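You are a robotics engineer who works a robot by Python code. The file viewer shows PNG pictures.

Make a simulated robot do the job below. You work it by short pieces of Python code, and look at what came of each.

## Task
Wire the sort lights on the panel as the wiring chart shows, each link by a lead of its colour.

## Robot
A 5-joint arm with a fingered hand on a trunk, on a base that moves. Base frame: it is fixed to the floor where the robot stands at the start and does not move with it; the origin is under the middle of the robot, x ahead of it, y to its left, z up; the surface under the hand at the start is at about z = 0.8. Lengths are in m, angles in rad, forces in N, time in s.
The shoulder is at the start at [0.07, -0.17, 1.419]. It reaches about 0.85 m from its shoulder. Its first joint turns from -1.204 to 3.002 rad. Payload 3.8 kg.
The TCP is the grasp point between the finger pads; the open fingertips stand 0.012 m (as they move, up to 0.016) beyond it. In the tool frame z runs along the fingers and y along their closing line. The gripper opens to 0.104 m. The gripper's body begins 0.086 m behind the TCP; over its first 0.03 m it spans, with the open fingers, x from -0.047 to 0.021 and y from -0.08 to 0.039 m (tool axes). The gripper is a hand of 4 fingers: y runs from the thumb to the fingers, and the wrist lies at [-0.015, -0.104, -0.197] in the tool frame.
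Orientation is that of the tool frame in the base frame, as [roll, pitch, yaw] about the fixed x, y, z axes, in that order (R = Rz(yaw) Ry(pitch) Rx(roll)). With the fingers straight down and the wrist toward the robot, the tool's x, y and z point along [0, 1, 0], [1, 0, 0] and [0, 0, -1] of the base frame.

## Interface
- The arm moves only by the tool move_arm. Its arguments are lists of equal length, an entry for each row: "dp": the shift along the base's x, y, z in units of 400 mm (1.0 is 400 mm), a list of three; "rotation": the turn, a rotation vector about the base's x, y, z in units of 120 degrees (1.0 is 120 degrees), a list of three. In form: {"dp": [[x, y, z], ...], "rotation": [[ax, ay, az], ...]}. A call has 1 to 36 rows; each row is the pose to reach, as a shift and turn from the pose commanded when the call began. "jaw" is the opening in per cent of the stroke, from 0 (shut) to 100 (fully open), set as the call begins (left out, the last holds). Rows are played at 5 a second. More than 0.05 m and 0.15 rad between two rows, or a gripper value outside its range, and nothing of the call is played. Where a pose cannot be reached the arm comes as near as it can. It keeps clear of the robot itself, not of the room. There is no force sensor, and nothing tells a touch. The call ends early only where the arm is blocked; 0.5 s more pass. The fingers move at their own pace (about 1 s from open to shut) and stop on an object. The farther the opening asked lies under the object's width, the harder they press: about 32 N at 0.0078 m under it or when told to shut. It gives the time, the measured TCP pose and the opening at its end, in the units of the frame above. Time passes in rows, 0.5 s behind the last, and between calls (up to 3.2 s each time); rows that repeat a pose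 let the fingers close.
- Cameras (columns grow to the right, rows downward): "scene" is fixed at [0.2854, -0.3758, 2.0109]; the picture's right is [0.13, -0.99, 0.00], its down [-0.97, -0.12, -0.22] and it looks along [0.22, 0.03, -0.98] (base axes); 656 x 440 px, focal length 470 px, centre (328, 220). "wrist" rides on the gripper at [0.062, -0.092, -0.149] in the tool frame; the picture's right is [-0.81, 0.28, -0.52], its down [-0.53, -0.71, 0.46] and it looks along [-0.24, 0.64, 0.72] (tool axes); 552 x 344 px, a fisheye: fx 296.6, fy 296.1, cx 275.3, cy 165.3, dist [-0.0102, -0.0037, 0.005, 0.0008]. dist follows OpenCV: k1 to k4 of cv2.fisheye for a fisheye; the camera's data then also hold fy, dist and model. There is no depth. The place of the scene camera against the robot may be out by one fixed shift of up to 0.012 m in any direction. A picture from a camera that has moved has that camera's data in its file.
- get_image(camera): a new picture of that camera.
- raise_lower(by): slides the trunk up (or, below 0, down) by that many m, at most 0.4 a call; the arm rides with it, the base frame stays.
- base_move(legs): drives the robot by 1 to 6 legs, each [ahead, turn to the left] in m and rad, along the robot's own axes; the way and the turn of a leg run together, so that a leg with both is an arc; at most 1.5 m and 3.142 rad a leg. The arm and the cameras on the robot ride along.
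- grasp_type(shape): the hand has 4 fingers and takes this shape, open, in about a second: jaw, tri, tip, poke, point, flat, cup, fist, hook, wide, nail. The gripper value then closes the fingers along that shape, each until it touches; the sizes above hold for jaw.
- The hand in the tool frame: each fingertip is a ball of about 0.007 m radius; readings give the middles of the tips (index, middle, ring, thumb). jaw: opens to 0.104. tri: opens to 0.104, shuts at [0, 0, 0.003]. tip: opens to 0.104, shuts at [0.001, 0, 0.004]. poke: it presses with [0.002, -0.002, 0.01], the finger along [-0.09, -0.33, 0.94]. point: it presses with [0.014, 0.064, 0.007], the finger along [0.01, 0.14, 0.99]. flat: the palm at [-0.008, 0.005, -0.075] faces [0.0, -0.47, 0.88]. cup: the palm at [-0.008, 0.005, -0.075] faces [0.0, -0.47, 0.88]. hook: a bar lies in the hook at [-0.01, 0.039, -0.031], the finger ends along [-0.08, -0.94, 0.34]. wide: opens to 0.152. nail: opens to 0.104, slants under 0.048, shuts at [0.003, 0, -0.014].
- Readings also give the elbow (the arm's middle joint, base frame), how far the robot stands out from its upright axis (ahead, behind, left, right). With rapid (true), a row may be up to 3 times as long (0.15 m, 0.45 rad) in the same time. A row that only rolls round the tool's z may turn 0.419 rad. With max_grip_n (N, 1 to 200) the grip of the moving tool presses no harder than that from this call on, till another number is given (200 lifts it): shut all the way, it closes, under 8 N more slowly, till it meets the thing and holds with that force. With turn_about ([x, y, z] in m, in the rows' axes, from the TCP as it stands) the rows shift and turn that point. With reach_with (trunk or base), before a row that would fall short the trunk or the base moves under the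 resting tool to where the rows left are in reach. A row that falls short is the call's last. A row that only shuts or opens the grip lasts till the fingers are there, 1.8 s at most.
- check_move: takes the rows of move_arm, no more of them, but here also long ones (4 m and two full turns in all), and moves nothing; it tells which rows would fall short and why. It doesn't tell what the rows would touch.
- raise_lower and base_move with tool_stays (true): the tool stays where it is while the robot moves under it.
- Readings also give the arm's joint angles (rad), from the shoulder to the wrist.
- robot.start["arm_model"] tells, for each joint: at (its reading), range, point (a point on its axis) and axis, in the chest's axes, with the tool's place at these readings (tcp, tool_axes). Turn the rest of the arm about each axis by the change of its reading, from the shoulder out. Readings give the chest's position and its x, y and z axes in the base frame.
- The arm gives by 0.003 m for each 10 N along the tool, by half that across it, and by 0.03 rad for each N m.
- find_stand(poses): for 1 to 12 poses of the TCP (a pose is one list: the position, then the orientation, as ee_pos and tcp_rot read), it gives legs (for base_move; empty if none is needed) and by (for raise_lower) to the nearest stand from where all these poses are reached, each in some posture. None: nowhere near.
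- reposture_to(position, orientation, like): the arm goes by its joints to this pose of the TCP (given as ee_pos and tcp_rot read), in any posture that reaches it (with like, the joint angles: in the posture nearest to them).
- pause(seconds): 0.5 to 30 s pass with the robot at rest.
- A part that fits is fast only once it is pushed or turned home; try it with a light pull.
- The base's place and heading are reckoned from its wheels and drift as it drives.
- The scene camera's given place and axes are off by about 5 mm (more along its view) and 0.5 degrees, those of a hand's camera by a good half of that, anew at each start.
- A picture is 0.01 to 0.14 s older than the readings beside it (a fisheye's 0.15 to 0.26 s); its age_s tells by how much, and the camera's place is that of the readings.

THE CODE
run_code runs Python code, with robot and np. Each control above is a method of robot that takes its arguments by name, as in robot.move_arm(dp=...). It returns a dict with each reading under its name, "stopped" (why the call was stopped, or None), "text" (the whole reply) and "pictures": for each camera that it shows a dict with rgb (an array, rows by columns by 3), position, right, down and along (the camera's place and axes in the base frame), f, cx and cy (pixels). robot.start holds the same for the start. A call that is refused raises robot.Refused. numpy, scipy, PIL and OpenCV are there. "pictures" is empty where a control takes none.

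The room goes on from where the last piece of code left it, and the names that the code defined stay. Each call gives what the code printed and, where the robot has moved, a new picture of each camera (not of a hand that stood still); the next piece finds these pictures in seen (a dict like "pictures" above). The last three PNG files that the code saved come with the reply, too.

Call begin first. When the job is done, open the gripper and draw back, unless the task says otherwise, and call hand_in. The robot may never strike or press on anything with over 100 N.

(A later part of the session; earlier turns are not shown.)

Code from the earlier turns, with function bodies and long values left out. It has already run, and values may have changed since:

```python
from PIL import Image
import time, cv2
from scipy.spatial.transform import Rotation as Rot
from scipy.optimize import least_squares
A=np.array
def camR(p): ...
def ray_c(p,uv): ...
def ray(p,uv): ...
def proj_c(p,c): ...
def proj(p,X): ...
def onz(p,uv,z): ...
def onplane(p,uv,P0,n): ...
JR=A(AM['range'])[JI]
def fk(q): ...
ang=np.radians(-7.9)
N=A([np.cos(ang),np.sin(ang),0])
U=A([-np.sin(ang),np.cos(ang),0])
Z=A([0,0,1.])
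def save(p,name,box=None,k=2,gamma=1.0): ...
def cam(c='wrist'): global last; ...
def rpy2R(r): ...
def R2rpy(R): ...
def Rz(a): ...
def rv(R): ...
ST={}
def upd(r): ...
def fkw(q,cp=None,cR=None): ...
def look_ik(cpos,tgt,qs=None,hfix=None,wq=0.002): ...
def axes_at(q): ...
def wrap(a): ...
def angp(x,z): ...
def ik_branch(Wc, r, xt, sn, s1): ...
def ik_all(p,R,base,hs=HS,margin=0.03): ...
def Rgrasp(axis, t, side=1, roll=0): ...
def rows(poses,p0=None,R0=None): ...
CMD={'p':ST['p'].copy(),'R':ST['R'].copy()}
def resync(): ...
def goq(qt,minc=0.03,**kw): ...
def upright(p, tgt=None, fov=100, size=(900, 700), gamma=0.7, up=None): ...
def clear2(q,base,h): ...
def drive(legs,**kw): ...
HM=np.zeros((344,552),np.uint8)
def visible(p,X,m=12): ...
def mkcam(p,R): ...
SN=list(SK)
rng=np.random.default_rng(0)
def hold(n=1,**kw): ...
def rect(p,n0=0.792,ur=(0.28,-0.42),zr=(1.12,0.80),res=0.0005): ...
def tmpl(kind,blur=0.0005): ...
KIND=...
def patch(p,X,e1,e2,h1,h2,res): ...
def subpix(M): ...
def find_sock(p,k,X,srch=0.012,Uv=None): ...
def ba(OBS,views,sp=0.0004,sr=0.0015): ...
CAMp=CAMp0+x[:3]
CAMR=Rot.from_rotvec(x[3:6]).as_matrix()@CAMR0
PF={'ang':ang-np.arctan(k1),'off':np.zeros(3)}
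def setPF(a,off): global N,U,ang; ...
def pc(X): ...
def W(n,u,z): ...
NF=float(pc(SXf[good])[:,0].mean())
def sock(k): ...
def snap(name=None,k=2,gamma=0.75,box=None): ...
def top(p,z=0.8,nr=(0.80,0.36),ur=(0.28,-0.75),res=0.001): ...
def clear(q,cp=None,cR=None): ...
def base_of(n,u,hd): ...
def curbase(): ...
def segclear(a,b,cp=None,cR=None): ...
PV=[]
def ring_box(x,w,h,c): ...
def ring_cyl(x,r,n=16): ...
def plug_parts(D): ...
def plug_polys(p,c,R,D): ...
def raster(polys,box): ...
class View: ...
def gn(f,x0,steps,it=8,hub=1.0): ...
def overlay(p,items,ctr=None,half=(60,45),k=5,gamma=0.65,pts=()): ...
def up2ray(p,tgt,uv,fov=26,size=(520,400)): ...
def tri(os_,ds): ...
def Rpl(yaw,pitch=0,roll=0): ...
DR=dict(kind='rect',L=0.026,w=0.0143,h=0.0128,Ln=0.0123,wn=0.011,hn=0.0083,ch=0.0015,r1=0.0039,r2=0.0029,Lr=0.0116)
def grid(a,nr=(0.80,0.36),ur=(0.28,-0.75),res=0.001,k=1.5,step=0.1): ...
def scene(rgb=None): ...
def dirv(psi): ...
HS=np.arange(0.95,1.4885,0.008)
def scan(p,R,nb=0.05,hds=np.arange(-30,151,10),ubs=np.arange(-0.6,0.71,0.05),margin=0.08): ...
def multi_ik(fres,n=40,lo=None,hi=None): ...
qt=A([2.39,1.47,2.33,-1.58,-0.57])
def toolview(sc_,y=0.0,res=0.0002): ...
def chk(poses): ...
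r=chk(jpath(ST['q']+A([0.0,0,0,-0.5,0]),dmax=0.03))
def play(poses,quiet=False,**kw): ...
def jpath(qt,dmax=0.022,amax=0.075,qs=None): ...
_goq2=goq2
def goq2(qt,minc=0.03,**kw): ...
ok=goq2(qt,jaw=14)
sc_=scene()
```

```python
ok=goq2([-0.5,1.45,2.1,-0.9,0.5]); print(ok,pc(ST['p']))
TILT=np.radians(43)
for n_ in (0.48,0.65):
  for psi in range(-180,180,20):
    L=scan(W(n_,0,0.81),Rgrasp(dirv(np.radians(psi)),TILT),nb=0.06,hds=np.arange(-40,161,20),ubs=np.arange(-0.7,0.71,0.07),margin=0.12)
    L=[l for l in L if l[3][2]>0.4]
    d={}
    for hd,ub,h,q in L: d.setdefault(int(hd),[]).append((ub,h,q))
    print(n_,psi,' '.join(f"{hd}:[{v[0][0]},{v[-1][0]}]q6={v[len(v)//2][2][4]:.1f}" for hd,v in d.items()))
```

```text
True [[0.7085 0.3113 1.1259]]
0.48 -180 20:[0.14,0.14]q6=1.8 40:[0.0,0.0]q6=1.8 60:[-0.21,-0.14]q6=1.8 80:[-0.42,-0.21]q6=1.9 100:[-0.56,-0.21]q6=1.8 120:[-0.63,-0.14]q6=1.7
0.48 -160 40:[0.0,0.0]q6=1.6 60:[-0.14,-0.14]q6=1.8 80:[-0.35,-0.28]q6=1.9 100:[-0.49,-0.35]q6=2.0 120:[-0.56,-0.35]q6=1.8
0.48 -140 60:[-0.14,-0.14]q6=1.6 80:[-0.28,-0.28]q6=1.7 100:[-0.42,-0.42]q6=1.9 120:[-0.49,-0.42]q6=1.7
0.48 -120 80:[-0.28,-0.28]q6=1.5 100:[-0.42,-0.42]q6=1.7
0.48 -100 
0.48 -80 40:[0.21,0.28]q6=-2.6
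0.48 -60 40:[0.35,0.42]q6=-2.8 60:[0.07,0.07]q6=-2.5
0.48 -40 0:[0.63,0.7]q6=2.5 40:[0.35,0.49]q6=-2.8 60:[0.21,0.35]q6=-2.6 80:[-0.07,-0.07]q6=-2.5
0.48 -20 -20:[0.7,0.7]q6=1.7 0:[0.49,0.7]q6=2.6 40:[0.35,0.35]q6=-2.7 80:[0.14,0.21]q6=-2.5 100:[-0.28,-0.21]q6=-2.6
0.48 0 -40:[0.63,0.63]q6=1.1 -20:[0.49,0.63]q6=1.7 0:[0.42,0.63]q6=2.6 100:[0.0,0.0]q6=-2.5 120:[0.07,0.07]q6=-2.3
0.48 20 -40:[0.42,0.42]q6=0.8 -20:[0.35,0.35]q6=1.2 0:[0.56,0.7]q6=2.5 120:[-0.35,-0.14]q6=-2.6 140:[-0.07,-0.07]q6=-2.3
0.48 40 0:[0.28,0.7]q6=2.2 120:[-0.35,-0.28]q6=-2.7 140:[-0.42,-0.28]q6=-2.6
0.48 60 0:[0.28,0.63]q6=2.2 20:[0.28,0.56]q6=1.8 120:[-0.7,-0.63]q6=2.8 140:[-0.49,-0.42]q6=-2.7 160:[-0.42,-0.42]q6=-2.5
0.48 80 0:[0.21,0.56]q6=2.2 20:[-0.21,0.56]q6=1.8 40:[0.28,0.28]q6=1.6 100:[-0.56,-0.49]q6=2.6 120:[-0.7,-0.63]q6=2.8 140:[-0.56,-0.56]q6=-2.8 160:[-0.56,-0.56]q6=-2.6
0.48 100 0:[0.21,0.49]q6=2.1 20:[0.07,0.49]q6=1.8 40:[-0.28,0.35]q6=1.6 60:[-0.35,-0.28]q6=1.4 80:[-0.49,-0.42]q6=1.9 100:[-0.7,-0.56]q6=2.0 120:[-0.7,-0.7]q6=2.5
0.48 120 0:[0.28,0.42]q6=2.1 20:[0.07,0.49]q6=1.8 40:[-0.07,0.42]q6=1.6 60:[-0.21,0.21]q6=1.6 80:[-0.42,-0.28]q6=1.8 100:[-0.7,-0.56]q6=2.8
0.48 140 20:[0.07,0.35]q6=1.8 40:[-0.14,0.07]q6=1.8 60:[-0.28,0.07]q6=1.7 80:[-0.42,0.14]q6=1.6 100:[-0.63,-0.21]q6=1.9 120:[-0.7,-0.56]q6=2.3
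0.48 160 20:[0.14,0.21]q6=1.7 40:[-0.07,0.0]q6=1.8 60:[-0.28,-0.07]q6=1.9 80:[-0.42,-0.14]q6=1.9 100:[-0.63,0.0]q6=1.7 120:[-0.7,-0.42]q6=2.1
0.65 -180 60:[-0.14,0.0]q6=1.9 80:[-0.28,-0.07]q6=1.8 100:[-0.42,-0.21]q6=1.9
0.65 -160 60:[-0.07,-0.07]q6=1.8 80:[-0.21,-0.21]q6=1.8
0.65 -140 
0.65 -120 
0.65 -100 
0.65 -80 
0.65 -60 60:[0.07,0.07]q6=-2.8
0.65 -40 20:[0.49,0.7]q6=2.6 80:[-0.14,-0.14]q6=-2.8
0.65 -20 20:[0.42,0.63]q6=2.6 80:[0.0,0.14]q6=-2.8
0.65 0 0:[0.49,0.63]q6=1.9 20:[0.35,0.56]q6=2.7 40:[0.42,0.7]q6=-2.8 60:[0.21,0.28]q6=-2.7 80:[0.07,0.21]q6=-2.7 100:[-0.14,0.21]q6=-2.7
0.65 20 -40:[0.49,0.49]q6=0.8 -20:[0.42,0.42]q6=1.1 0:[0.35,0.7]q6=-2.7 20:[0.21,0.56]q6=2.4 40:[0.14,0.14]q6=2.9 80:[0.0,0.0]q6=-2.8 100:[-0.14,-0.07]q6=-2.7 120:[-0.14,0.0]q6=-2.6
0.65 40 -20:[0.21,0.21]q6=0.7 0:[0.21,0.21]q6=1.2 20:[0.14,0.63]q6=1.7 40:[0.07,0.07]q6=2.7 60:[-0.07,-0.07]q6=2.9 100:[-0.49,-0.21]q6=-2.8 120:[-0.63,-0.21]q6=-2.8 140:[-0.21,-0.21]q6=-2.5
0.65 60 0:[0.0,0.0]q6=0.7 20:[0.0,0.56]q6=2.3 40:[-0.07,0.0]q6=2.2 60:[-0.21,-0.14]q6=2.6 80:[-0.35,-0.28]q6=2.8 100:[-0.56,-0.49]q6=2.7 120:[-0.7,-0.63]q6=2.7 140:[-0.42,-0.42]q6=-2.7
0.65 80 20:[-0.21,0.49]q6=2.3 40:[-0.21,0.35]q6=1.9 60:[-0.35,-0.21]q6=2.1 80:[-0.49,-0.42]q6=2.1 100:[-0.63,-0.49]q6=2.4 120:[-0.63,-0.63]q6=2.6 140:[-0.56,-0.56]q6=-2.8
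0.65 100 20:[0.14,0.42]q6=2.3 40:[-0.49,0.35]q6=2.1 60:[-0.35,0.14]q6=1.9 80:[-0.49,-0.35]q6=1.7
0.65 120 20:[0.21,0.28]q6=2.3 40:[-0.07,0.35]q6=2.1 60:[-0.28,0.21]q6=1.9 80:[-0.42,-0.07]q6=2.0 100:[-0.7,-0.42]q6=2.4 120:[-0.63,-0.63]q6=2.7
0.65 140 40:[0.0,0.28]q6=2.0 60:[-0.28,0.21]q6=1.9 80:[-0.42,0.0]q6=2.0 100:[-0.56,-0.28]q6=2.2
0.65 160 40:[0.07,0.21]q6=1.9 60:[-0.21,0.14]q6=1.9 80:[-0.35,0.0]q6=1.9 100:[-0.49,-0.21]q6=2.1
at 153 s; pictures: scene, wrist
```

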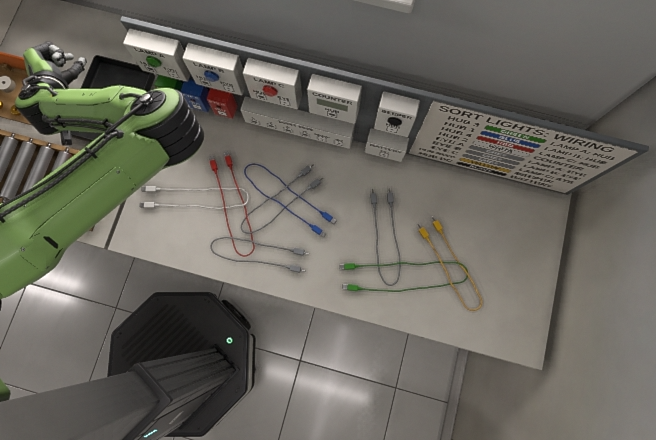

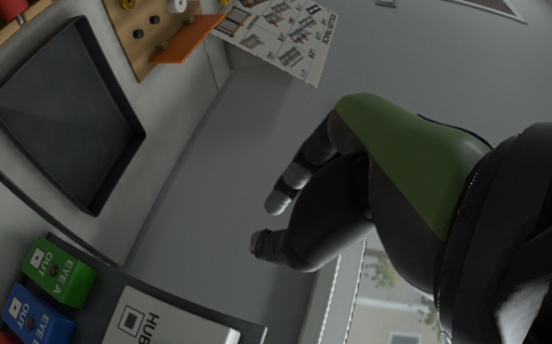

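```python
def jac(q,cR):
    ax=axes_at(q); p,R,pts=fk(q); return np.vstack([cR@np.cross(ax,p-pts).T,cR@ax.T])
def sens(q,cR):
    w=np.linalg.svd(jac(q,cR))[0][:,-1]; k=np.linalg.norm(w[3:]); return w[:3]/k,w[3:]/k
PINCH=A([0,0,0.0035])
def pinch_pose(X,R): return X-R@PINCH,R
def best_sol(p,R,b,hmax=1.47,ins=False):
    best=None
    for h,q in ik_all(p,R,b,HS,0.06):
        if q[0]>1.3 or q[4]<0.3 or h>hmax or h<1.02 or q[2]<0.35: continue
        mg=min((q-JR[:,0]).min(),(JR[:,1]-q).min(),q[2]-0.3,abs(q[1])-0.1)
        _,_,pts=fkw(q,A([b[0],b[1],h]),Rz(b[2])); c=pc(pts[2:4])
        if c[:,2].min()<0.90 or (c[:,0]>NF-0.08).any(): continue
        sp,sr=sens(q,Rz(b[2]))
        cost=0.08/mg+0.08*np.linalg.norm(sp)+(0.25*abs(sp@N) if ins else 0)+0.15/max(abs(sp[2]),0.05)+2*max(h-1.42,0)+2*max(1.15-h,0)
        if best is None or cost<best[0]: best=(cost,h,q,sp,sr)
    return best
def plan_stand(tasks,nbs=(0.06,),hds=np.arange(0,91,7.5),ubs=None,top_=5,show=True,near=0.0):
    u0=np.mean([pc(t[0])[0,1] for t in tasks]); ubs=u0+np.arange(-0.5,0.71,0.03) if ubs is None else ubs; L=[]
    cb=curbase(); cu=pc(ST['cp'])[0]
    for nb in nbs:
      for hd in hds:
        for ub in ubs:
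            if ub<-0.5: continue
            b=base_of(nb,ub,np.radians(hd)); S=[]
            for p,R,ins in tasks:
                s_=best_sol(p,R,b,hmax=1.47 if ins else 1.44,ins=ins)
                if s_ is None: break
                S.append(s_)
            else: L.append((sum(s_[0] for s_ in S)+near*(abs(ub-cu[1])+abs(nb-cu[0])),nb,ub,hd,S))
    L.sort(key=lambda l:l[0])
    if show:
        print(len(L),'stands')
        for l in L[:top_]: print(f"cost {l[0]:.2f} nb {l[1]:.3f} ub {l[2]:.3f} hd {l[3]:.1f}",*[f"| h {s_[1]:.3f} q {np.round(s_[2],2).tolist()} s {np.round([s_[3]@N,s_[3]@U,s_[3][2]],1).tolist()} r {np.round([s_[4]@N,s_[4]@U,s_[4][2]],1).tolist()}" for s_ in l[4]])
    return L
def t_pick(n,u,psi,t=None): return (*pinch_pose(W(n,u,0.8085),Rgrasp(dirv(np.radians(psi)),TILT if t is None else t)),False)
def t_ins(k,t=None): return (*pinch_pose(sock(k)-0.022*N,Rgrasp(N,TILT if t is None else t)),True)
t0=time.time()
L=plan_stand([t_pick(0.671,0.0335,29),t_ins('H4')]); print(time.time()-t0)
L2=plan_stand([t_ins('H4')]); L3=plan_stand([t_ins('LCh')])
```

```text
18 stands
cost 0.95 nb 0.060 ub 0.308 hd 22.5 | h 1.184 q [-0.4, 1.06, 1.94, -1.03, 2.42] s [1.0, -0.3, 1.2] r [0.3, 0.9, 0.1] | h 1.268 q [0.07, 0.9, 1.18, -0.94, 2.31] s [-0.8, -0.8, 1.4] r [0.8, 0.5, 0.3]
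cost 1.04 nb 0.060 ub 0.338 hd 15.0 | h 1.218 q [-0.16, 0.77, 1.77, -0.9, 2.01] s [0.6, -0.9, 1.0] r [0.5, 0.7, 0.4] | h 1.224 q [0.28, 0.83, 1.18, -0.99, 2.05] s [-1.0, -0.9, 1.1] r [0.8, 0.3, 0.5]
cost 1.05 nb 0.060 ub 0.368 hd 15.0 | h 1.245 q [-0.18, 0.78, 1.64, -0.76, 2.03] s [0.8, -0.7, 0.8] r [0.5, 0.8, 0.4] | h 1.247 q [0.32, 0.82, 1.0, -0.84, 2.02] s [-1.0, -0.8, 1.1] r [0.8, 0.3, 0.5]
cost 1.05 nb 0.060 ub 0.338 hd 22.5 | h 1.186 q [-0.51, 1.19, 1.89, -0.93, 2.59] s [-1.4, -0.2, -0.8] r [-0.2, -1.0, 0.1] | h 1.285 q [0.1, 0.9, 1.02, -0.81, 2.28] s [-0.7, -0.7, 1.3] r [0.8, 0.5, 0.3]
cost 1.06 nb 0.060 ub 0.218 hd 30.0 | h 1.151 q [-0.42, 1.09, 2.13, -1.32, 2.54] s [-0.6, 1.0, -1.6] r [-0.4, -0.9, -0.2] | h 1.270 q [-0.13, 0.96, 1.41, -1.16, 2.55] s [-0.7, -1.0, 1.6] r [0.8, 0.6, 0.2]
0.890371561050415
60 stands
cost 0.49 nb 0.060 ub 0.334 hd 30.0 | h 1.323 q [-0.05, 0.94, 0.88, -0.68, 2.49] s [-0.4, -0.5, 1.5] r [0.8, 0.6, 0.2]
cost 0.51 nb 0.060 ub 0.304 hd 30.0 | h 1.313 q [-0.11, 0.95, 1.05, -0.81, 2.53] s [-0.4, -0.6, 1.5] r [0.8, 0.6, 0.2]
cost 0.51 nb 0.060 ub 0.334 hd 37.5 | h 1.350 q [-0.18, 0.96, 0.71, -0.54, 2.67] s [0.2, 0.2, -1.6] r [-0.7, -0.7, 0.0]
cost 0.54 nb 0.060 ub 0.334 hd 22.5 | h 1.283 q [0.1, 0.9, 1.05, -0.83, 2.28] s [-0.7, -0.7, 1.3] r [0.8, 0.5, 0.3]
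cost 0.54 nb 0.060 ub 0.274 hd 30.0 | h 1.300 q [-0.14, 0.96, 1.19, -0.94, 2.56] s [-0.5, -0.7, 1.6] r [0.8, 0.6, 0.2]
48 stands
cost 0.57 nb 0.060 ub 0.400 hd 22.5 | h 1.425 q [0.06, 0.91, 1.2, -0.96, 2.31] s [-0.8, -0.9, 1.4] r [0.8, 0.5, 0.3]
cost 0.58 nb 0.060 ub 0.430 hd 22.5 | h 1.443 q [0.1, 0.9, 1.05, -0.83, 2.28] s [-0.7, -0.7, 1.3] r [0.8, 0.5, 0.3]
cost 0.59 nb 0.060 ub 0.370 hd 22.5 | h 1.405 q [0.05, 0.91, 1.34, -1.09, 2.32] s [-0.9, -1.0, 1.3] r [0.8, 0.4, 0.4]
cost 0.62 nb 0.060 ub 0.310 hd 30.0 | h 1.427 q [-0.13, 0.96, 1.43, -1.18, 2.55] s [-0.7, -1.1, 1.6] r [0.8, 0.6, 0.2]
cost 0.62 nb 0.060 ub 0.340 hd 30.0 | h 1.445 q [-0.14, 0.96, 1.31, -1.06, 2.56] s [-0.6, -0.9, 1.6] r [0.8, 0.6, 0.2]
at 153 s; pictures: none, as the robot has not moved
```

```python
QT=A([-0.6,1.0,2.3,-1.2,2.4])
p,R,pts=fk(QT); print('travel',p,np.hypot(p[0],p[1]),pts[2:4])
def trunk(h):
    d=h-ST['cp'][2]
    while abs(d)>1e-4:
        s_=float(np.clip(d,-0.39,0.39)); r=upd(robot.raise_lower(by=s_)); CMD['p']=CMD['p']+A([0,0,s_]); d-=s_
        if r['stopped']: print('TRUNK STOP',r['stopped']); resync(); return False
    return True
def lift(d): return trunk(ST['cp'][2]+d)
def goto_stand(nb,ub,hd,minc=0.04):
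    cb=curbase(); tb=base_of(nb,ub,np.radians(hd)); d=A(tb[:2])-A(cb[:2]); dist=np.linalg.norm(d); opts=[]
    if dist<0.006: opts=[[[0,wrap(tb[2]-cb[2])]]]
    else:
        for sg in (1,-1):
            a=np.arctan2(sg*d[1],sg*d[0]); opts.append([[0,wrap(a-cb[2])],[sg*dist,0],[0,wrap(tb[2]-a)]])
    opts.sort(key=lambda l:sum(abs(x[1]) for x in l))
    for legs in opts:
        b=A(cb); m=9
        for s_,a in legs:
            for k in range(10):
                b=b+A([s_*np.cos(b[2])/10,s_*np.sin(b[2])/10,a/10]); m=min(m,min(clear2(ST['q'],b,ST['cp'][2])))
        if m>=minc:
            drive([[float(a),float(b_)] for a,b_ in legs if abs(a)+abs(b_)>0.004]); return not ST['r']['stopped']
    print('no clear drive',m); return False
USED=set()
def localize(views,srch=0.014,apply=True,verbose=True):
    ob=[]
    for vi,p in enumerate(views):
        for k in SN:
            if k in USED: continue
            X=sock(k); d=X-p['position']; dist=np.linalg.norm(d)
            if d@N/dist<0.22 or dist>0.5: continue
            f=find_sock(p,k,X,srch)
            if f and f[1]>0.62: ob.append((vi,k,f[0]))
    if len(ob)<2: print('localize: too few',len(ob)); return None
    X0=A([sock(o[1]) for o in ob]); ctr=X0.mean(0); uv=A([o[2] for o in ob]); nv=len(views)
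    def f(x):
        X=ctr+(X0-ctr)@Rz(x[3]).T+x[:3]; out=[]
        for (vi,k,u_),Xi in zip(ob,X):
            p=views[vi]; d=x[4+6*vi:10+6*vi]
            out.append(proj_c(p,((Xi-p['position']-d[:3])@Rot.from_rotvec(d[3:]).as_matrix()@camR(p))[None])[0]-u_)
        dd=x[4:].reshape(-1,6)
        return np.r_[np.ravel(out)/0.15,x[:2]/0.02,x[2]/0.001,x[3]/0.02,(dd[:,:3]/0.0004).ravel(),(dd[:,3:]/0.0012).ravel()]
    o=least_squares(f,np.zeros(4+6*nv),loss='soft_l1',f_scale=2,x_scale=0.001); x=o.x
    sg=np.sqrt(np.diag(np.linalg.inv(o.jac.T@o.jac)))[:4]
    if verbose: print('loc',[o_[1] for o_ in ob],'shift mm',np.round([x[:3]@N*1e3,x[:3]@U*1e3,x[2]*1e3],1),'yaw deg',round(np.degrees(x[3]),2),'rms',round(float(np.sqrt(np.mean(o.fun[:2*len(ob)]**2))*0.15),2),'sig',np.round(sg*1e3,1))
    if apply:
        off=ctr+Rz(x[3])@(PF['off']-ctr)+x[:3]; off[2]=0; setPF(PF['ang']+x[3],off)
    return x
def look_pose(n=3000,want=None):
    best=None; SXn=A([sock(k) for k in SN]); free=A([k not in USED for k in SN]); q_=ST['q']
    for i in range(n):
        q=np.clip(q_+rng.normal(0,1,5)*[0.35,0.2,0.4,0.5,0.35],JR[:,0]+.08,JR[:,1]-.08)
        p,R,_=fkw(q); c=pc(p)[0]
        if not(0.4<c[0]<0.68 and c[2]>0.95): continue
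        cm=mkcam(p,R); v=visible(cm,SXn,m=25)&free; d=SXn-cm['position']; dist=np.linalg.norm(d,axis=1)
        w=(v*np.clip(d@N/dist,0,1)*np.clip(0.3/dist,0,1.3)**2).sum()-0.5*np.linalg.norm(q-q_)
        if (best is None or w>best[0]) and min(clear(q))>0.09: best=(w,q)
    return best[1]
def relocalize(srch=0.018):
    q=look_pose()
    if not goq2(q): return None
    upd(robot.pause(seconds=0.5)); p=snap(); x=localize([p],srch)
    if x is not None: x=localize([p],0.004)
    return x
ok=goq2(QT,jaw=30); print(ok,pc(ST['p']))
if ok: print(goto_stand(0.06,0.308,22.5)); print(pc(ST['cp']),np.degrees(curbase()[2]-ang)); relocalize(); print(pc(ST['cp']),np.degrees(curbase()[2]-ang))
```

```text
travel [ 0.3814 -0.3647 -0.3835] 0.5277381195717449 [[-0.0091 -0.4548 -0.168 ]
 [ 0.2325 -0.3146 -0.2242]]
True [[0.5596 0.2968 1.0358]]
True
[[0.0612 0.3098 1.4193]] 23.35143226090737
loc ['LAh', 'LBh', 'LCh', 'EA', 'EB', 'EC', 'H1', 'H2', 'H3', 'H4'] shift mm [ 1.8 -0.6 -0.5] yaw deg -0.01 rms 0.1 sig [0.5 0.5 0.4 1.5]
loc ['LAh', 'LAe', 'LBh', 'LCh', 'EA', 'EB', 'EC', 'H1', 'H2', 'H3', 'H4'] shift mm [-0.1  0.  -0.5] yaw deg 0.0 rms 0.1 sig [0.5 0.5 0.4 1.5]
[[0.0595 0.3103 1.4193]] 23.361196781383683
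at 169 s; pictures: scene, wrist
```

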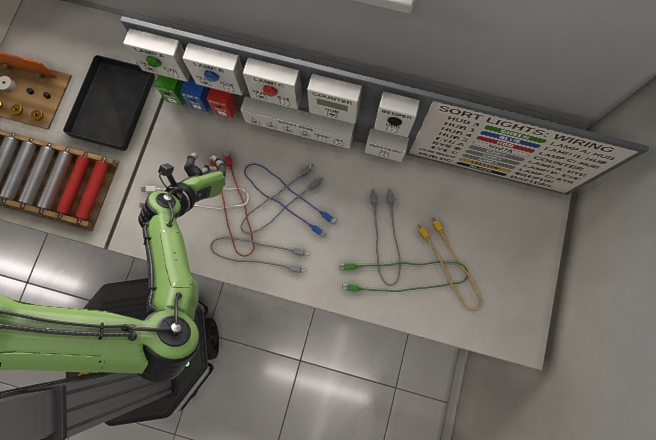

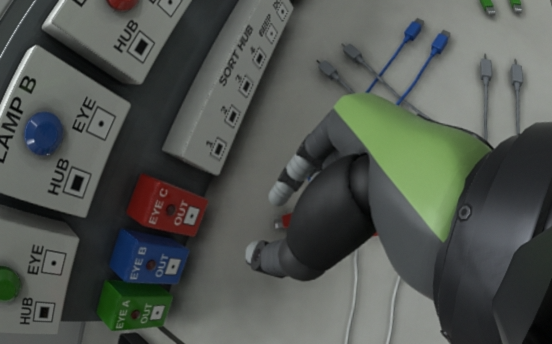

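```python
def topanel(p):
    a,off=p['PF']; B=Rz(a); M=B.T@camR(p); c=dict(p); c.update(position=B.T@(p['position']-off),right=M[:,0],down=M[:,1],along=M[:,2]); return c
ZT=0.8005
def fit_table(views,n,u,psi,D,roll=0.0,excl=None,search=0.0,free_z=False,show='a.png'):
    pv=[topanel(p) if 'PF' in p else p for p in views]; excl=HM if excl is None else excl
    hz=(D['h'] if abs(np.cos(roll))>0.7 else D['w'])/2; x=A([n,u,np.radians(psi),ZT+hz])
    if search>0:
        vs=[View(p,A([n,u,x[3]]),Rpl(x[2],0,roll),D,excl,pad=int(5+search*1500)) for p in pv]; best=None
        g=np.arange(-search,search+1e-6,0.002)
        for a in g:
            for b in g:
                c_=sum((v.res(A([n+a,u+b,x[3]]),Rpl(x[2],0,roll),D,False)**2).sum() for v in vs)
                if best is None or c_<best[0]: best=(c_,a,b)
        x[:2]+=best[1:]
    for rep in range(2):
        vs=[View(p,x[[0,1,3]],Rpl(x[2],0,roll),D,excl) for p in pv]
        if free_z: x,cst=gn(lambda y:np.concatenate([v.res(y[[0,1,3]],Rpl(y[2],0,roll),D) for v in vs]),x,[3e-4,3e-4,0.02,3e-4])
        else: x[:3],cst=gn(lambda y:np.concatenate([v.res(A([y[0],y[1],x[3]]),Rpl(y[2],0,roll),D) for v in vs]),x[:3],[3e-4,3e-4,0.02])
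    if show: save(np.hstack([overlay(p,[(x[[0,1,3]],Rpl(x[2],0,roll),D)],half=(50,45),k=4) for p in pv[:4]]),show,k=1)
    print('plug',np.round(x[[0,1,3]],4),round(np.degrees(x[2]),1),'cost',round(cst,2))
    return x[0],x[1],np.degrees(x[2])
def ik5(p,R,Wm=None,qs=None,cp=None):
    Wm=np.eye(3) if Wm is None else Wm; qs=ST['q'] if qs is None else qs
    def f(q):
        a,B,_=fkw(q,cp); return np.r_[(a-p)*50,Wm@rv(B@R.T)]
    lo,hi=JR[:,0]+.02,JR[:,1]-.02
    return least_squares(f,np.clip(qs,lo+1e-3,hi-1e-3),bounds=(lo,hi)).x
def line(p,R,step=0.012,Wm=None,p0=None,R0=None,qs=None):
    p0=CMD['p'] if p0 is None else p0; R0=CMD['R'] if R0 is None else R0
    w=rv(R@R0.T); n=max(1,int(np.ceil(max(np.linalg.norm(p-p0)/step,np.linalg.norm(w)/0.06)))); out=[]; q=ST['q'] if qs is None else qs
    for k in range(1,n+1):
        pk=p0+(p-p0)*k/n; q=ik5(pk,Rot.from_rotvec(w*k/n).as_matrix()@R0,Wm,q); a,B,_=fkw(q)
        if np.linalg.norm(a-pk)>0.003: raise RuntimeError(f'unreachable {np.linalg.norm(a-pk)}')
        out.append((pk,B))
    return out
def gol(p,R,step=0.012,Wm=None,**kw): return play(line(p,R,step,Wm),**kw)
def transfer(h,q,minc=0.03,dh=0.06,**kw):
    # joint and trunk move in turns
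    h0=ST['cp'][2]; q0_=ST['q'].copy(); K=max(1,int(np.ceil(abs(h-h0)/dh)))
    for k in range(1,K+1):
        hk=h0+(h-h0)*k/K; qk=q0_+(q-q0_)*k/K
        if h>h0:
            if not(trunk(hk) and goq2(qk,minc,**kw)): return False
        else:
            cp=ST['cp'].copy(); cp[2]=hk
            if min(clear(qk,cp))<min(minc,0.012): print('transfer too near',clear(qk,cp)); return False
            if not(goq2(qk,minc,**kw) and trunk(hk)): return False
    return True
def solve_at(p,R,ins=False):
    s_=best_sol(p,R,curbase(),hmax=1.485,ins=ins)
    if s_ is None: raise RuntimeError('no solution at this stand')
    return s_[1],s_[2]
pl=fit_table([PV[0],PV[2]],0.671,0.0335,29,DR,search=0.006,show=None)
pg,Rg,_=t_pick(*pl); h,q=solve_at(pg,Rg); print(h,q)
cp=ST['cp'].copy(); cp[2]=h
pA=pg-0.05*dirv(np.radians(pl[2]))+0.04*Z; qA=ik5(pA,Rg,qs=q,cp=cp); print(qA,np.degrees(rv(fkw(qA,cp)[1]@Rg.T)),clear(qA,cp))
print(goq2(qA,jaw=30)); print(pc(ST['p'])); print(trunk(h),ST['cp'],ST['p']-CMD['p'])
hold(2); print(ST['err']); p=snap(); pl=fit_table([p],*pl,DR,search=0.004)
```

```text
plug [0.6711 0.0295 0.8069] 33.7 cost 0.71
Traceback (most recent call last):
  File "code36", line 55, in <module>
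    pg,Rg,_=t_pick(*pl); h,q=solve_at(pg,Rg); print(h,q)
                             ~~~~~~~~^^^^^^^
  File "code36", line 52, in solve_at
    if s_ is None: raise RuntimeError('no solution at this stand')
                   ^^^^^^^^^^^^^^^^^^^^^^^^^^^^^^^^^^^^^^^^^^^^^^^
RuntimeError: no solution at this stand
at 169 s; pictures: none, as the robot has not moved
```

```python
def Wplug(a,wr=1,wp=0.3,wy=1):
    a=a/np.linalg.norm(a); y=np.cross(Z,a); y/=np.linalg.norm(y); return np.stack([a*wr,y*wp,np.cross(a,y)*wy])
def ik6(p,R,Wm,base=None,href=None,qs=None,wh=0.02,hlim=(1.03,1.48)):
    b=curbase() if base is None else base; cR=ST['cR'] if base is None else Rz(b[2]); href=ST['cp'][2] if href is None else href; qs=ST['q'] if qs is None else qs
    def f(x):
        a,B,_=fkw(x[:5],A([b[0],b[1],x[5]]),cR); return np.r_[(a-p)*50,Wm@rv(B@R.T),wh*(x[5]-href)]
    lo,hi=np.r_[JR[:,0]+.05,hlim[0]],np.r_[JR[:,1]-.05,hlim[1]]
    x=least_squares(f,np.clip(np.r_[qs,href],lo+1e-3,hi-1e-3),bounds=(lo,hi)).x
    a,B,_=fkw(x[:5],A([b[0],b[1],x[5]]),cR)
    return x[5],x[:5],B,np.linalg.norm(a-p),np.degrees((Wm/np.linalg.norm(Wm,axis=1)[:,None])@rv(B@R.T))
a_=dirv(np.radians(pl[2]))
for hr in (1.1,1.2,1.3):
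    o=ik6(pg,Rg,Wplug(a_),href=hr,qs=A([-0.4,1.06,1.94,-1.03,2.42])); print(o[0],o[1],o[3],o[4])
print(ik_all(pg,Rg,curbase()))
for hh in np.arange(1.05,1.36,0.05):
    cp=ST['cp'].copy(); cp[2]=hh; q=ik5(pg,Rg,qs=A([-0.4,1.06,1.94,-1.03,2.42]),cp=cp); print(round(hh,2),q,np.degrees(Wplug(a_,1,1,1)@rv(fkw(q,cp)[1]@Rg.T)))
```

```text
1.1664017063974697 [-0.6093  1.3485  1.9529 -0.9134  2.7334] 1.6904936764011341e-07 [ 0.0039  0.0817 -0.0031]
1.1702452642667274 [-0.5859  1.3104  1.9439 -0.9099  2.6892] 1.3529830862059068e-07 [ 0.0041  0.073  -0.0022]
1.1735740965909722 [-0.5685  1.2815  1.9361 -0.907   2.6554] 1.904641715585611e-07 [ 0.0067  0.1098 -0.0028]
[]
1.05 [-0.5131  1.4947  2.2222 -1.5039  2.803 ] [-15.0061  -2.5157 -12.9651]
1.1 [-0.6609  1.5584  2.1307 -1.2803  2.9472] [-8.8578 -1.2643 -8.0918]
1.15 [-0.7337  1.5483  1.9986 -0.9735  2.9699] [-0.7998  0.5819 -1.4262]
1.2 [-0.4783  1.1206  1.8696 -0.8731  2.4746] [0.5979 0.621  0.0006]
1.25 [-0.379   0.9319  1.7243 -0.7747  2.2691] [2.2578 1.7035 0.6016]
1.3 [-0.2998  0.7963  1.5518 -0.6444  2.123 ] [3.8471 2.2806 1.5963]
1.35 [-0.2157  0.6863  1.3443 -0.4866  2.001 ] [5.0671 2.3511 2.6988]
at 169 s; pictures: none, as the robot has not moved
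```

```python
h=1.19; cp=ST['cp'].copy(); cp[2]=h
q=ik5(pg,Rg,Wplug(a_),qs=A([-0.4,1.06,1.94,-1.03,2.42]),cp=cp)
pA=pg-0.05*a_+0.04*Z; qA=ik5(pA,Rg,qs=q,cp=cp); print(q,qA,np.degrees(rv(fkw(qA,cp)[1]@Rg.T)),clear(qA,cp))
ok=goq2(qA,jaw=30); print(ok,pc(ST['p']))
if ok:
    print(trunk(h),ST['cp'],ST['p']-CMD['p'])
    hold(2); print(ST['err']); p=snap(); pl=fit_table([p],*pl,DR,search=0.004)
```

```text
[-0.5028  1.1688  1.8967 -0.8935  2.522 ] [-0.7914  1.5308  2.1227 -1.3076  2.982 ] [ -8.779    1.3087 -11.2061] (np.float64(0.02495874904598505), np.float64(0.12164196615101885), np.float64(0.675861854985452), np.float64(0.19895950563215925))
True [[ 0.6281 -0.0005  1.0805]]
True [0.1009 0.2991 1.192 ] [-0.0005 -0.0002  0.0009]
[-0.0004 -0.0004  0.0007]
plug [0.6707 0.0286 0.8069] 34.2 cost 0.74
at 175 s; pictures: scene, wrist, a.png
```

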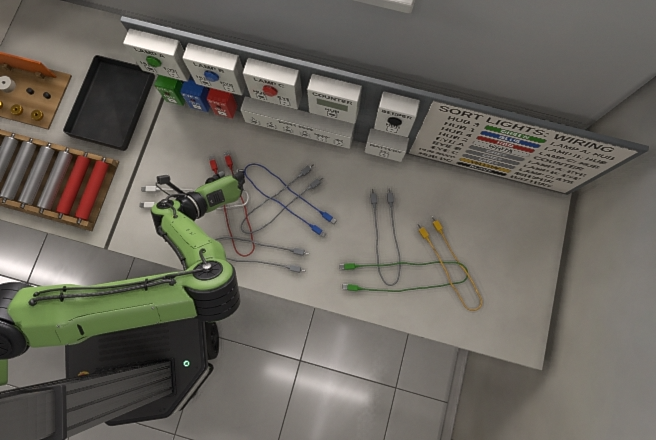

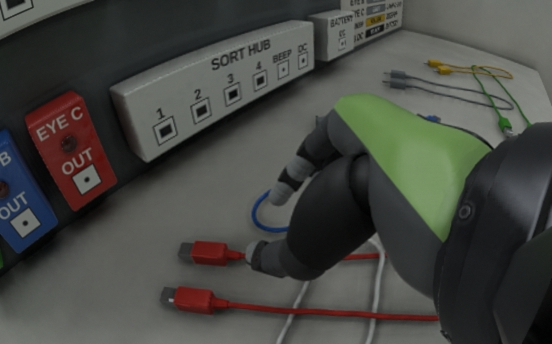

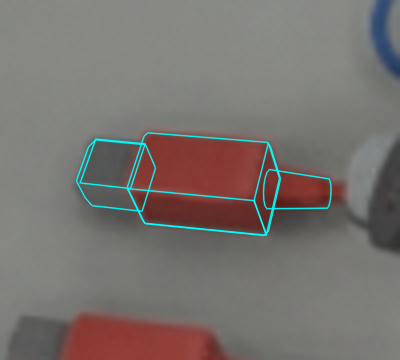

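```python
a_=dirv(np.radians(pl[2])); Rg=Rgrasp(a_,TILT); pg,_=pinch_pose(W(pl[0],pl[1],0.8085)-0.0015*a_,Rg); Wm=Wplug(a_)
ok=gol(pg+0.025*Z,Rg,Wm=Wm,jaw=27); print(ok,ST['err'],ST['q'],np.degrees(Wplug(a_,1,1,1)@rv(ST['R']@Rg.T)))
ok=ok and gol(pg+0.004*Z,Rg,step=0.006,Wm=Wm); print(ok,ST['err'],ST['q'],np.degrees(Wplug(a_,1,1,1)@rv(ST['R']@Rg.T)))
def tips(): return ST['p']+A(ST['r']['fingertips'])@ST['R'].T
print(ST['r']['fingertips'],pc(tips()[[0,3]]))
p=snap('a.png',box=(180,160,340,300),k=5)
```

```text
True [-0.0001 -0.0007  0.0005] [-0.651  1.405  1.953 -0.906  2.791] [-0.0665  0.8304 -0.1605]
True [-0.0003 -0.0007 -0.0005] [-0.541  1.218  1.908 -0.888  2.578] [ 0.239   0.8868 -0.1685]
[[0.0003, 0.0212, 0.0044], [-0.0094, -0.004, -0.047], [-0.0247, -0.0066, -0.0554], [-0.0007, -0.0213, 0.0036]] [[0.6818 0.0098 0.8114]
 [0.6569 0.0443 0.8115]]
at 178 s; pictures: scene, wrist, a.png
```

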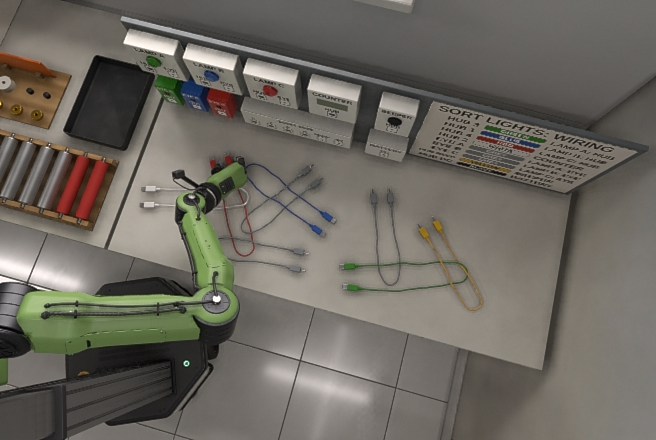

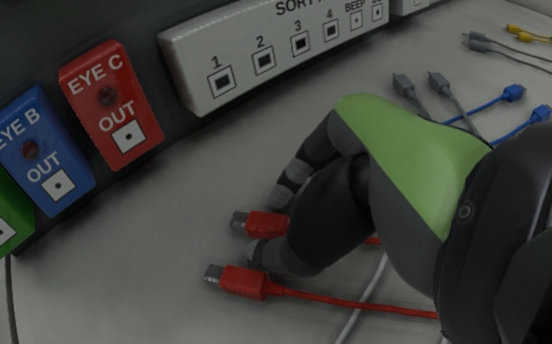

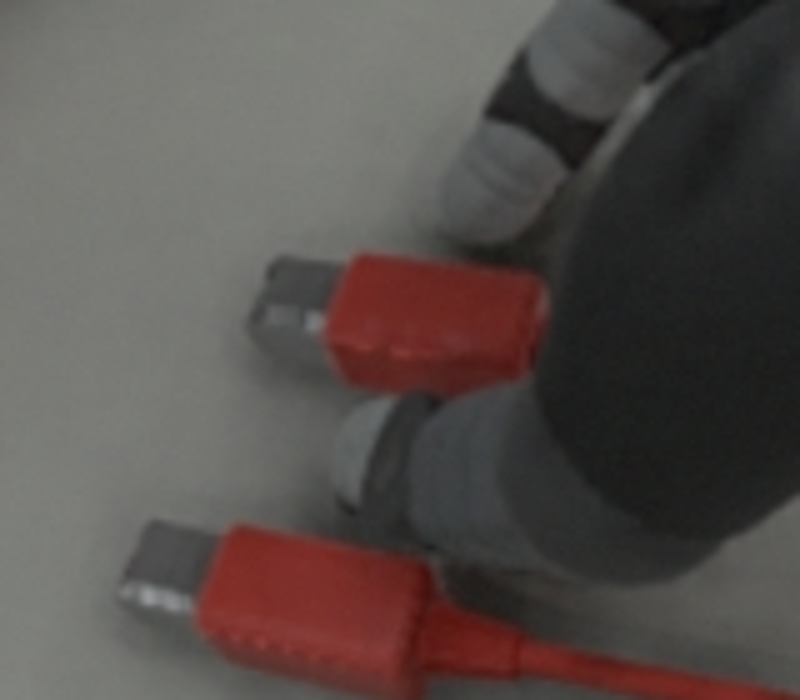

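```python
ok=gol(pg+0.0003*Z,Rg,step=0.003,Wm=Wm); print(ok,ST['err'],pc(tips()[[0,3]]))
p0_=snap()
hold(2,jaw=0,max_grip_n=7); print(ST['r']['grip_width'],ST['r']['fingertips'],ST['err']); p1=snap()
hold(3,jaw=0,max_grip_n=25); print(ST['r']['grip_width'],ST['r']['fingertips'],ST['err']); p2=snap()
def crop(p,box=(205,175,315,285),k=4,gamma=0.65): return A(Image.fromarray((255*(p['rgb']/255.)**gamma).astype(np.uint8)).crop(box).resize(((box[2]-box[0])*k,(box[3]-box[1])*k),Image.BICUBIC))
save(np.hstack([crop(x) for x in (p0_,p1,p2)]),'a.png',k=1)
```

```text
True [-0.0008  0.0008  0.    ] [[0.6811 0.0112 0.8082]
 [0.657  0.0467 0.8111]]
0.0066 [[0.0011, 0.013, 0.0054], [-0.0094, -0.004, -0.047], [-0.0247, -0.0066, -0.0554], [0.0007, -0.0141, 0.0042]] [-0.001  0.001  0.   ]
0.0093 [[0.0012, 0.0125, 0.0042], [-0.008, -0.0027, -0.0572], [-0.0247, -0.0044, -0.0651], [0.0006, -0.0131, 0.0023]] [-0.0005 -0.0004  0.    ]
at 180 s; pictures: scene, wrist, a.png
```

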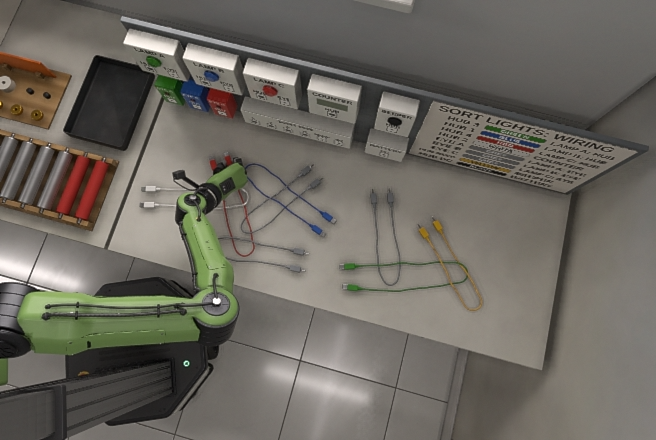

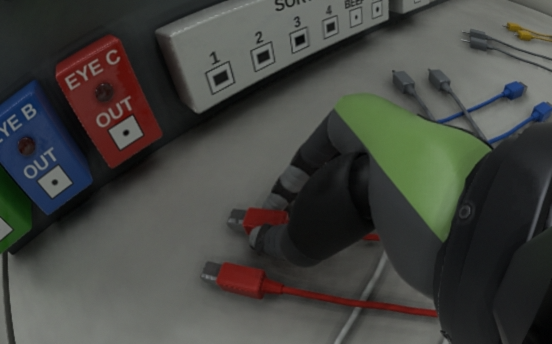

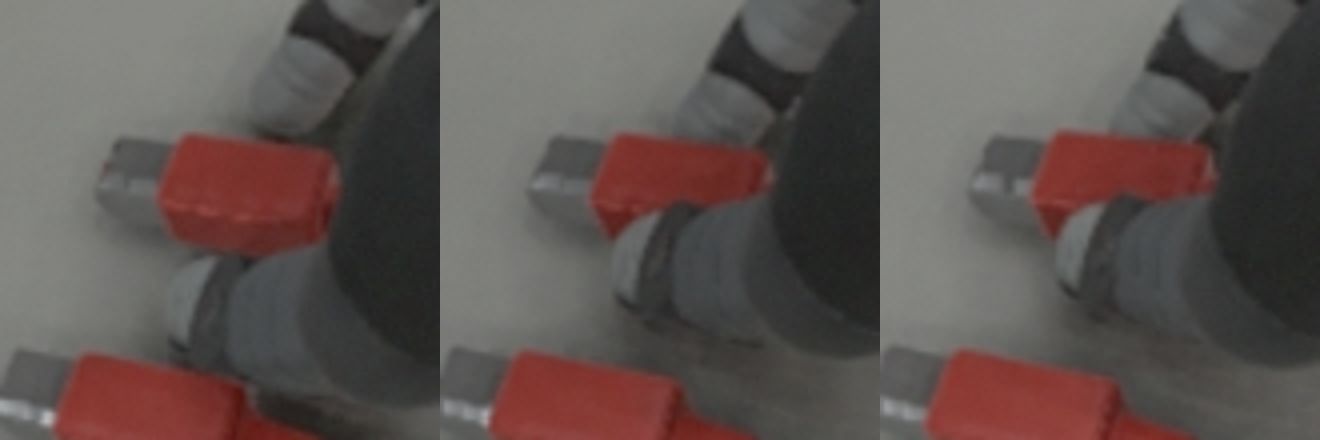

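```python
HG=np.zeros((344,552),np.uint8)
cv2.fillPoly(HG,[A([(247,243),(249,232),(255,225),(266,221),(286,221),(287,205),(286,209),(260,206),(262,195),(333,90),(552,90),(552,344),(300,344),(250,256)],np.int32)],1)
def tool_view(p):
    c=dict(p); c.update(position=CAMp,right=CAMR[:,0],down=CAMR[:,1],along=CAMR[:,2]); return c
def R_nom(t): # plug axes in tool frame (x along, y left, z up)
    a=A([np.cos(t),0,np.sin(t)]); up=A([np.sin(t),0,-np.cos(t)]); return np.stack([a,np.cross(up,a),up],1)
def fit_hand(p,c0,R0,D,sig=(0.002,0.0005,0.001,0.03,0.15,0.05),name='a.png',wgt=3.0,verbose=True):
    v_=tool_view(p); x=np.zeros(6); sig=A(sig)
    pose=lambda x:(c0+R0@x[:3],R0@Rot.from_rotvec(x[3:]).as_matrix())
    for rep in range(2):
        v=View(v_,*pose(x),D,HG,pad=4)
        def f(x):
            pr=np.repeat(x/sig,25)*wgt/5
            return np.r_[v.res(*pose(x),D,False),pr]
        x,cst=gn(f,x,[3e-4]*3+[0.02]*3)
    c,R=pose(x); tip=c+R[:,0]*(D['L']/2+D['Ln']); Rn=R_nom(TILT)
    if verbose: print('in hand: centre mm',np.round(Rn.T@(c-PINCH)*1e3,1),'rot deg (roll,pitch,yaw)',np.round(np.degrees(rv(Rn.T@R)),1),'tip',np.round(Rn.T@(tip-PINCH)*1e3,1),'cost',round(cst,2))
    if name: save(overlay(v_,[(c,R,D)],ctr=(258,222),half=(48,36),k=6),name,k=1)
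    return c,R
def plug_in_tool(p,pl,D,roll=0):
    c=W(pl[0],pl[1],ZT+(D['h'] if abs(np.cos(roll))>0.7 else D['w'])/2); R=Rpl(ang+np.radians(pl[2]),0,roll); return p['tR'].T@(c-p['tp']),p['tR'].T@R
pl2=fit_table([p2],*pl,DR,excl=HG,show=None); c0,R0=plug_in_tool(p2,pl2,DR)
Rn=R_nom(TILT); print('from table',Rn.T@(c0-PINCH)*1e3,np.degrees(rv(Rn.T@R0)))
c1,R1=fit_hand(p2,c0,R0,DR,name='a.png')
print(lift(0.04)); hold(1); p3=snap(); print(ST['r']['fingertips'])
c2,R2=fit_hand(p3,c0,R0,DR,name='b.png')
```

```text
plug [0.6708 0.0286 0.8069] 36.0 cost 0.8
from table [ 2.3095  0.1485 -1.8638] [-0.1701 -0.9418  2.0946]
in hand: centre mm [ 2.2  0.2 -1.7] rot deg (roll,pitch,yaw) [-4.9 -1.3  1.7] tip [27.5  1.  -1.2] cost 0.8
True
[[0.0012, 0.0125, 0.0042], [-0.0078, -0.0032, -0.0587], [-0.0247, -0.0044, -0.0651], [0.0006, -0.0131, 0.0023]]
in hand: centre mm [ 3.4 -1.1 -3.1] rot deg (roll,pitch,yaw) [23.4 -3.9  5.1] tip [28.6  0.7 -1. ] cost 0.89
at 182 s; pictures: scene, wrist, a.png, b.png
```

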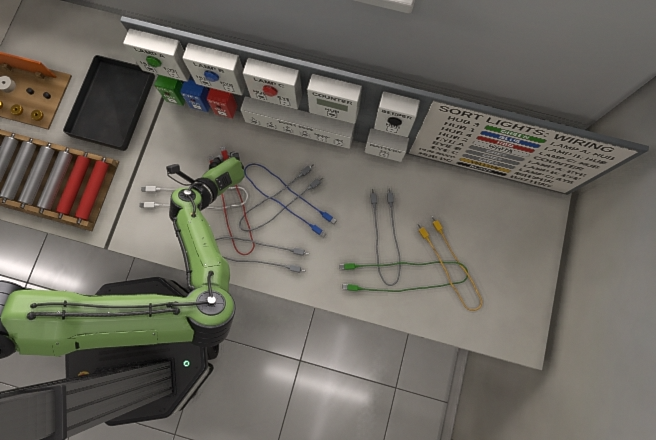

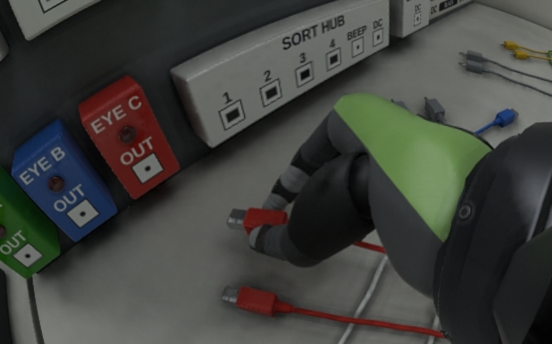

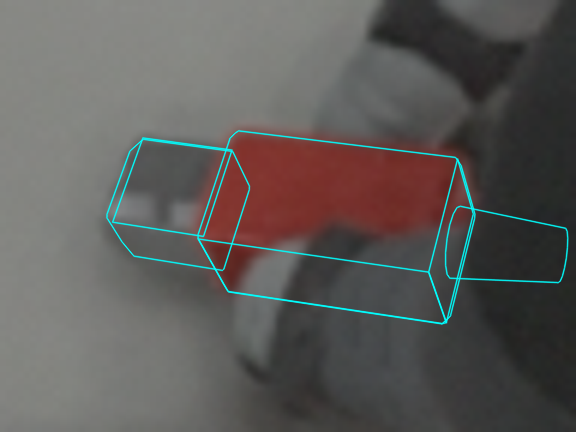

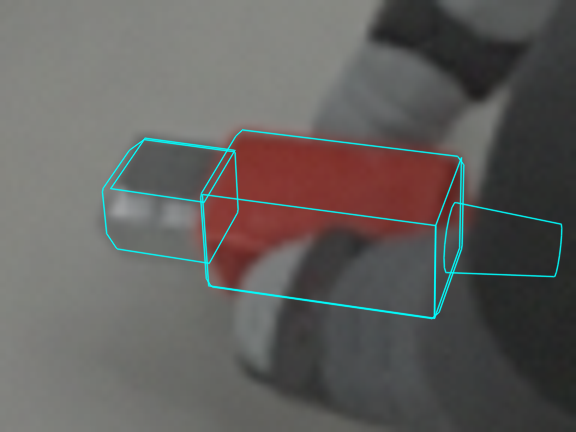

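```python
import functools
fit_hand=functools.partial(fit_hand,wgt=10.0,sig=(0.002,0.0006,0.001,0.015,0.12,0.04))
c2,R2=fit_hand(p3,c0,R0,DR,name=None)
G=dict(c=c2,R=R2,D=DR,c0=c0,R0=R0)
def tip_t(): return G['c']+G['R'][:,0]*(G['D']['L']/2+G['D']['Ln'])
def ins_pose(k,d,du=0,dz=0,Rt=None):
    Rt=np.stack([N,U,Z],1)@G['R'].T if Rt is None else Rt
    return sock(k)-d*N+du*U+dz*Z-Rt@tip_t(),Rt
def where(k):
    t=ST['p']+ST['R']@tip_t()-sock(k); e=rv(np.stack([N,U,Z],1).T@ST['R']@G['R'])
    return np.round([t@N*1e3,t@U*1e3,t[2]*1e3],1),np.round(np.degrees(e),1)
pi_,Ri=ins_pose('H4',-0.003); h,q,B,ep,er=ik6(pi_,Ri,Wplug(N,1,1,1),href=1.27,qs=A([0.07,0.9,1.18,-0.94,2.31]),wh=0.003); print(h,q,ep,er)
cp=ST['cp'].copy(); cp[2]=h
pp,_=ins_pose('H4',0.03); qp=ik5(pp,Ri,qs=q,cp=cp); print(qp,clear(qp,cp))
qs=ST['q']; h0=ST['cp'][2]
for k in np.linspace(0,1,6):
    cp[2]=h0+(h-h0)*k; print(pc(fkw(qs+(qp-qs)*k,cp)[0]),np.round(clear(qs+(qp-qs)*k,cp),3))
```

```text
in hand: centre mm [ 2.4  0.1 -1.7] rot deg (roll,pitch,yaw) [-0.1 -1.8  2. ] tip [27.6  0.9 -0.9] cost 1.1
1.2816039176505185 [ 0.0851  0.8926  1.13   -0.9633  2.3027] 5.5584313832680574e-11 [-0. -0. -0.]
[-0.0946  0.9506  1.2941 -1.0211  2.456 ] (np.float64(0.04286905391495743), np.float64(0.0508189659070023), np.float64(0.6438009255328055), np.float64(0.30071560583396323))
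[[0.6664 0.0265 0.8526]] [0.035 0.073 0.679 0.2  ]
[[ 0.6907 -0.0181  0.8614]] [0.042 0.055 0.686 0.242]
[[ 0.7071 -0.0602  0.8674]] [0.047 0.045 0.696 0.263]
[[ 0.7166 -0.0982  0.8696]] [0.049 0.043 0.704 0.279]
[[ 0.72   -0.1305  0.8676]] [0.048 0.047 0.67  0.291]
[[ 0.7187 -0.1558  0.8614]] [0.043 0.051 0.644 0.301]
at 182 s; pictures: none, as the robot has not moved
```

```python
ok=transfer(h,qp,minc=0.025,dh=0.03); print(ok,ST['cp'],ST['p']-CMD['p'])
hold(2); p=snap(); x_=localize([p],0.005,apply=False)
c2,R2=fit_hand(p,c0,R0,DR,name=None); G.update(c=c2,R=R2); print(where('H4'))
def show_ins(p,k,name='a.png',kk=6):
    c=p['tp']+p['tR']@G['c']; R=p['tR']@G['R']; X=sock(k); hw,hh=(0.0071,0.0049) if KIND[k]=='rect' else (0.0024,0.0024)
    pts=[X+a*hw*U+b*hh*Z for a in(-1,1) for b in(-1,1)]+[X]
    t=c+R[:,0]*(G['D']['L']/2+G['D']['Ln']); pts.append(t+N*((X-t)@N))
    save(overlay(p,[(c,R,G['D'])],ctr=(232,216),half=(70,45),k=kk,pts=pts),name,k=1)
show_ins(p,'H4')
```

```text
True [0.1004 0.2997 1.2833] [-0.0011  0.0009  0.0009]
loc ['H3', 'H4', 'HB', 'HDC'] shift mm [-0.7 -0.6  0.6] yaw deg 0.12 rms 0.08 sig [0.5 0.5 0.5 2. ]
in hand: centre mm [ 3.  -0.5 -1.3] rot deg (roll,pitch,yaw) [-0.2  0.1  0.5] tip [28.3 -0.3 -1.3] cost 1.06
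(array([-30.4,  -1.1,   2.1]), array([-1.4,  1.4, -1.9]))
at 189 s; pictures: scene, wrist, a.png
```

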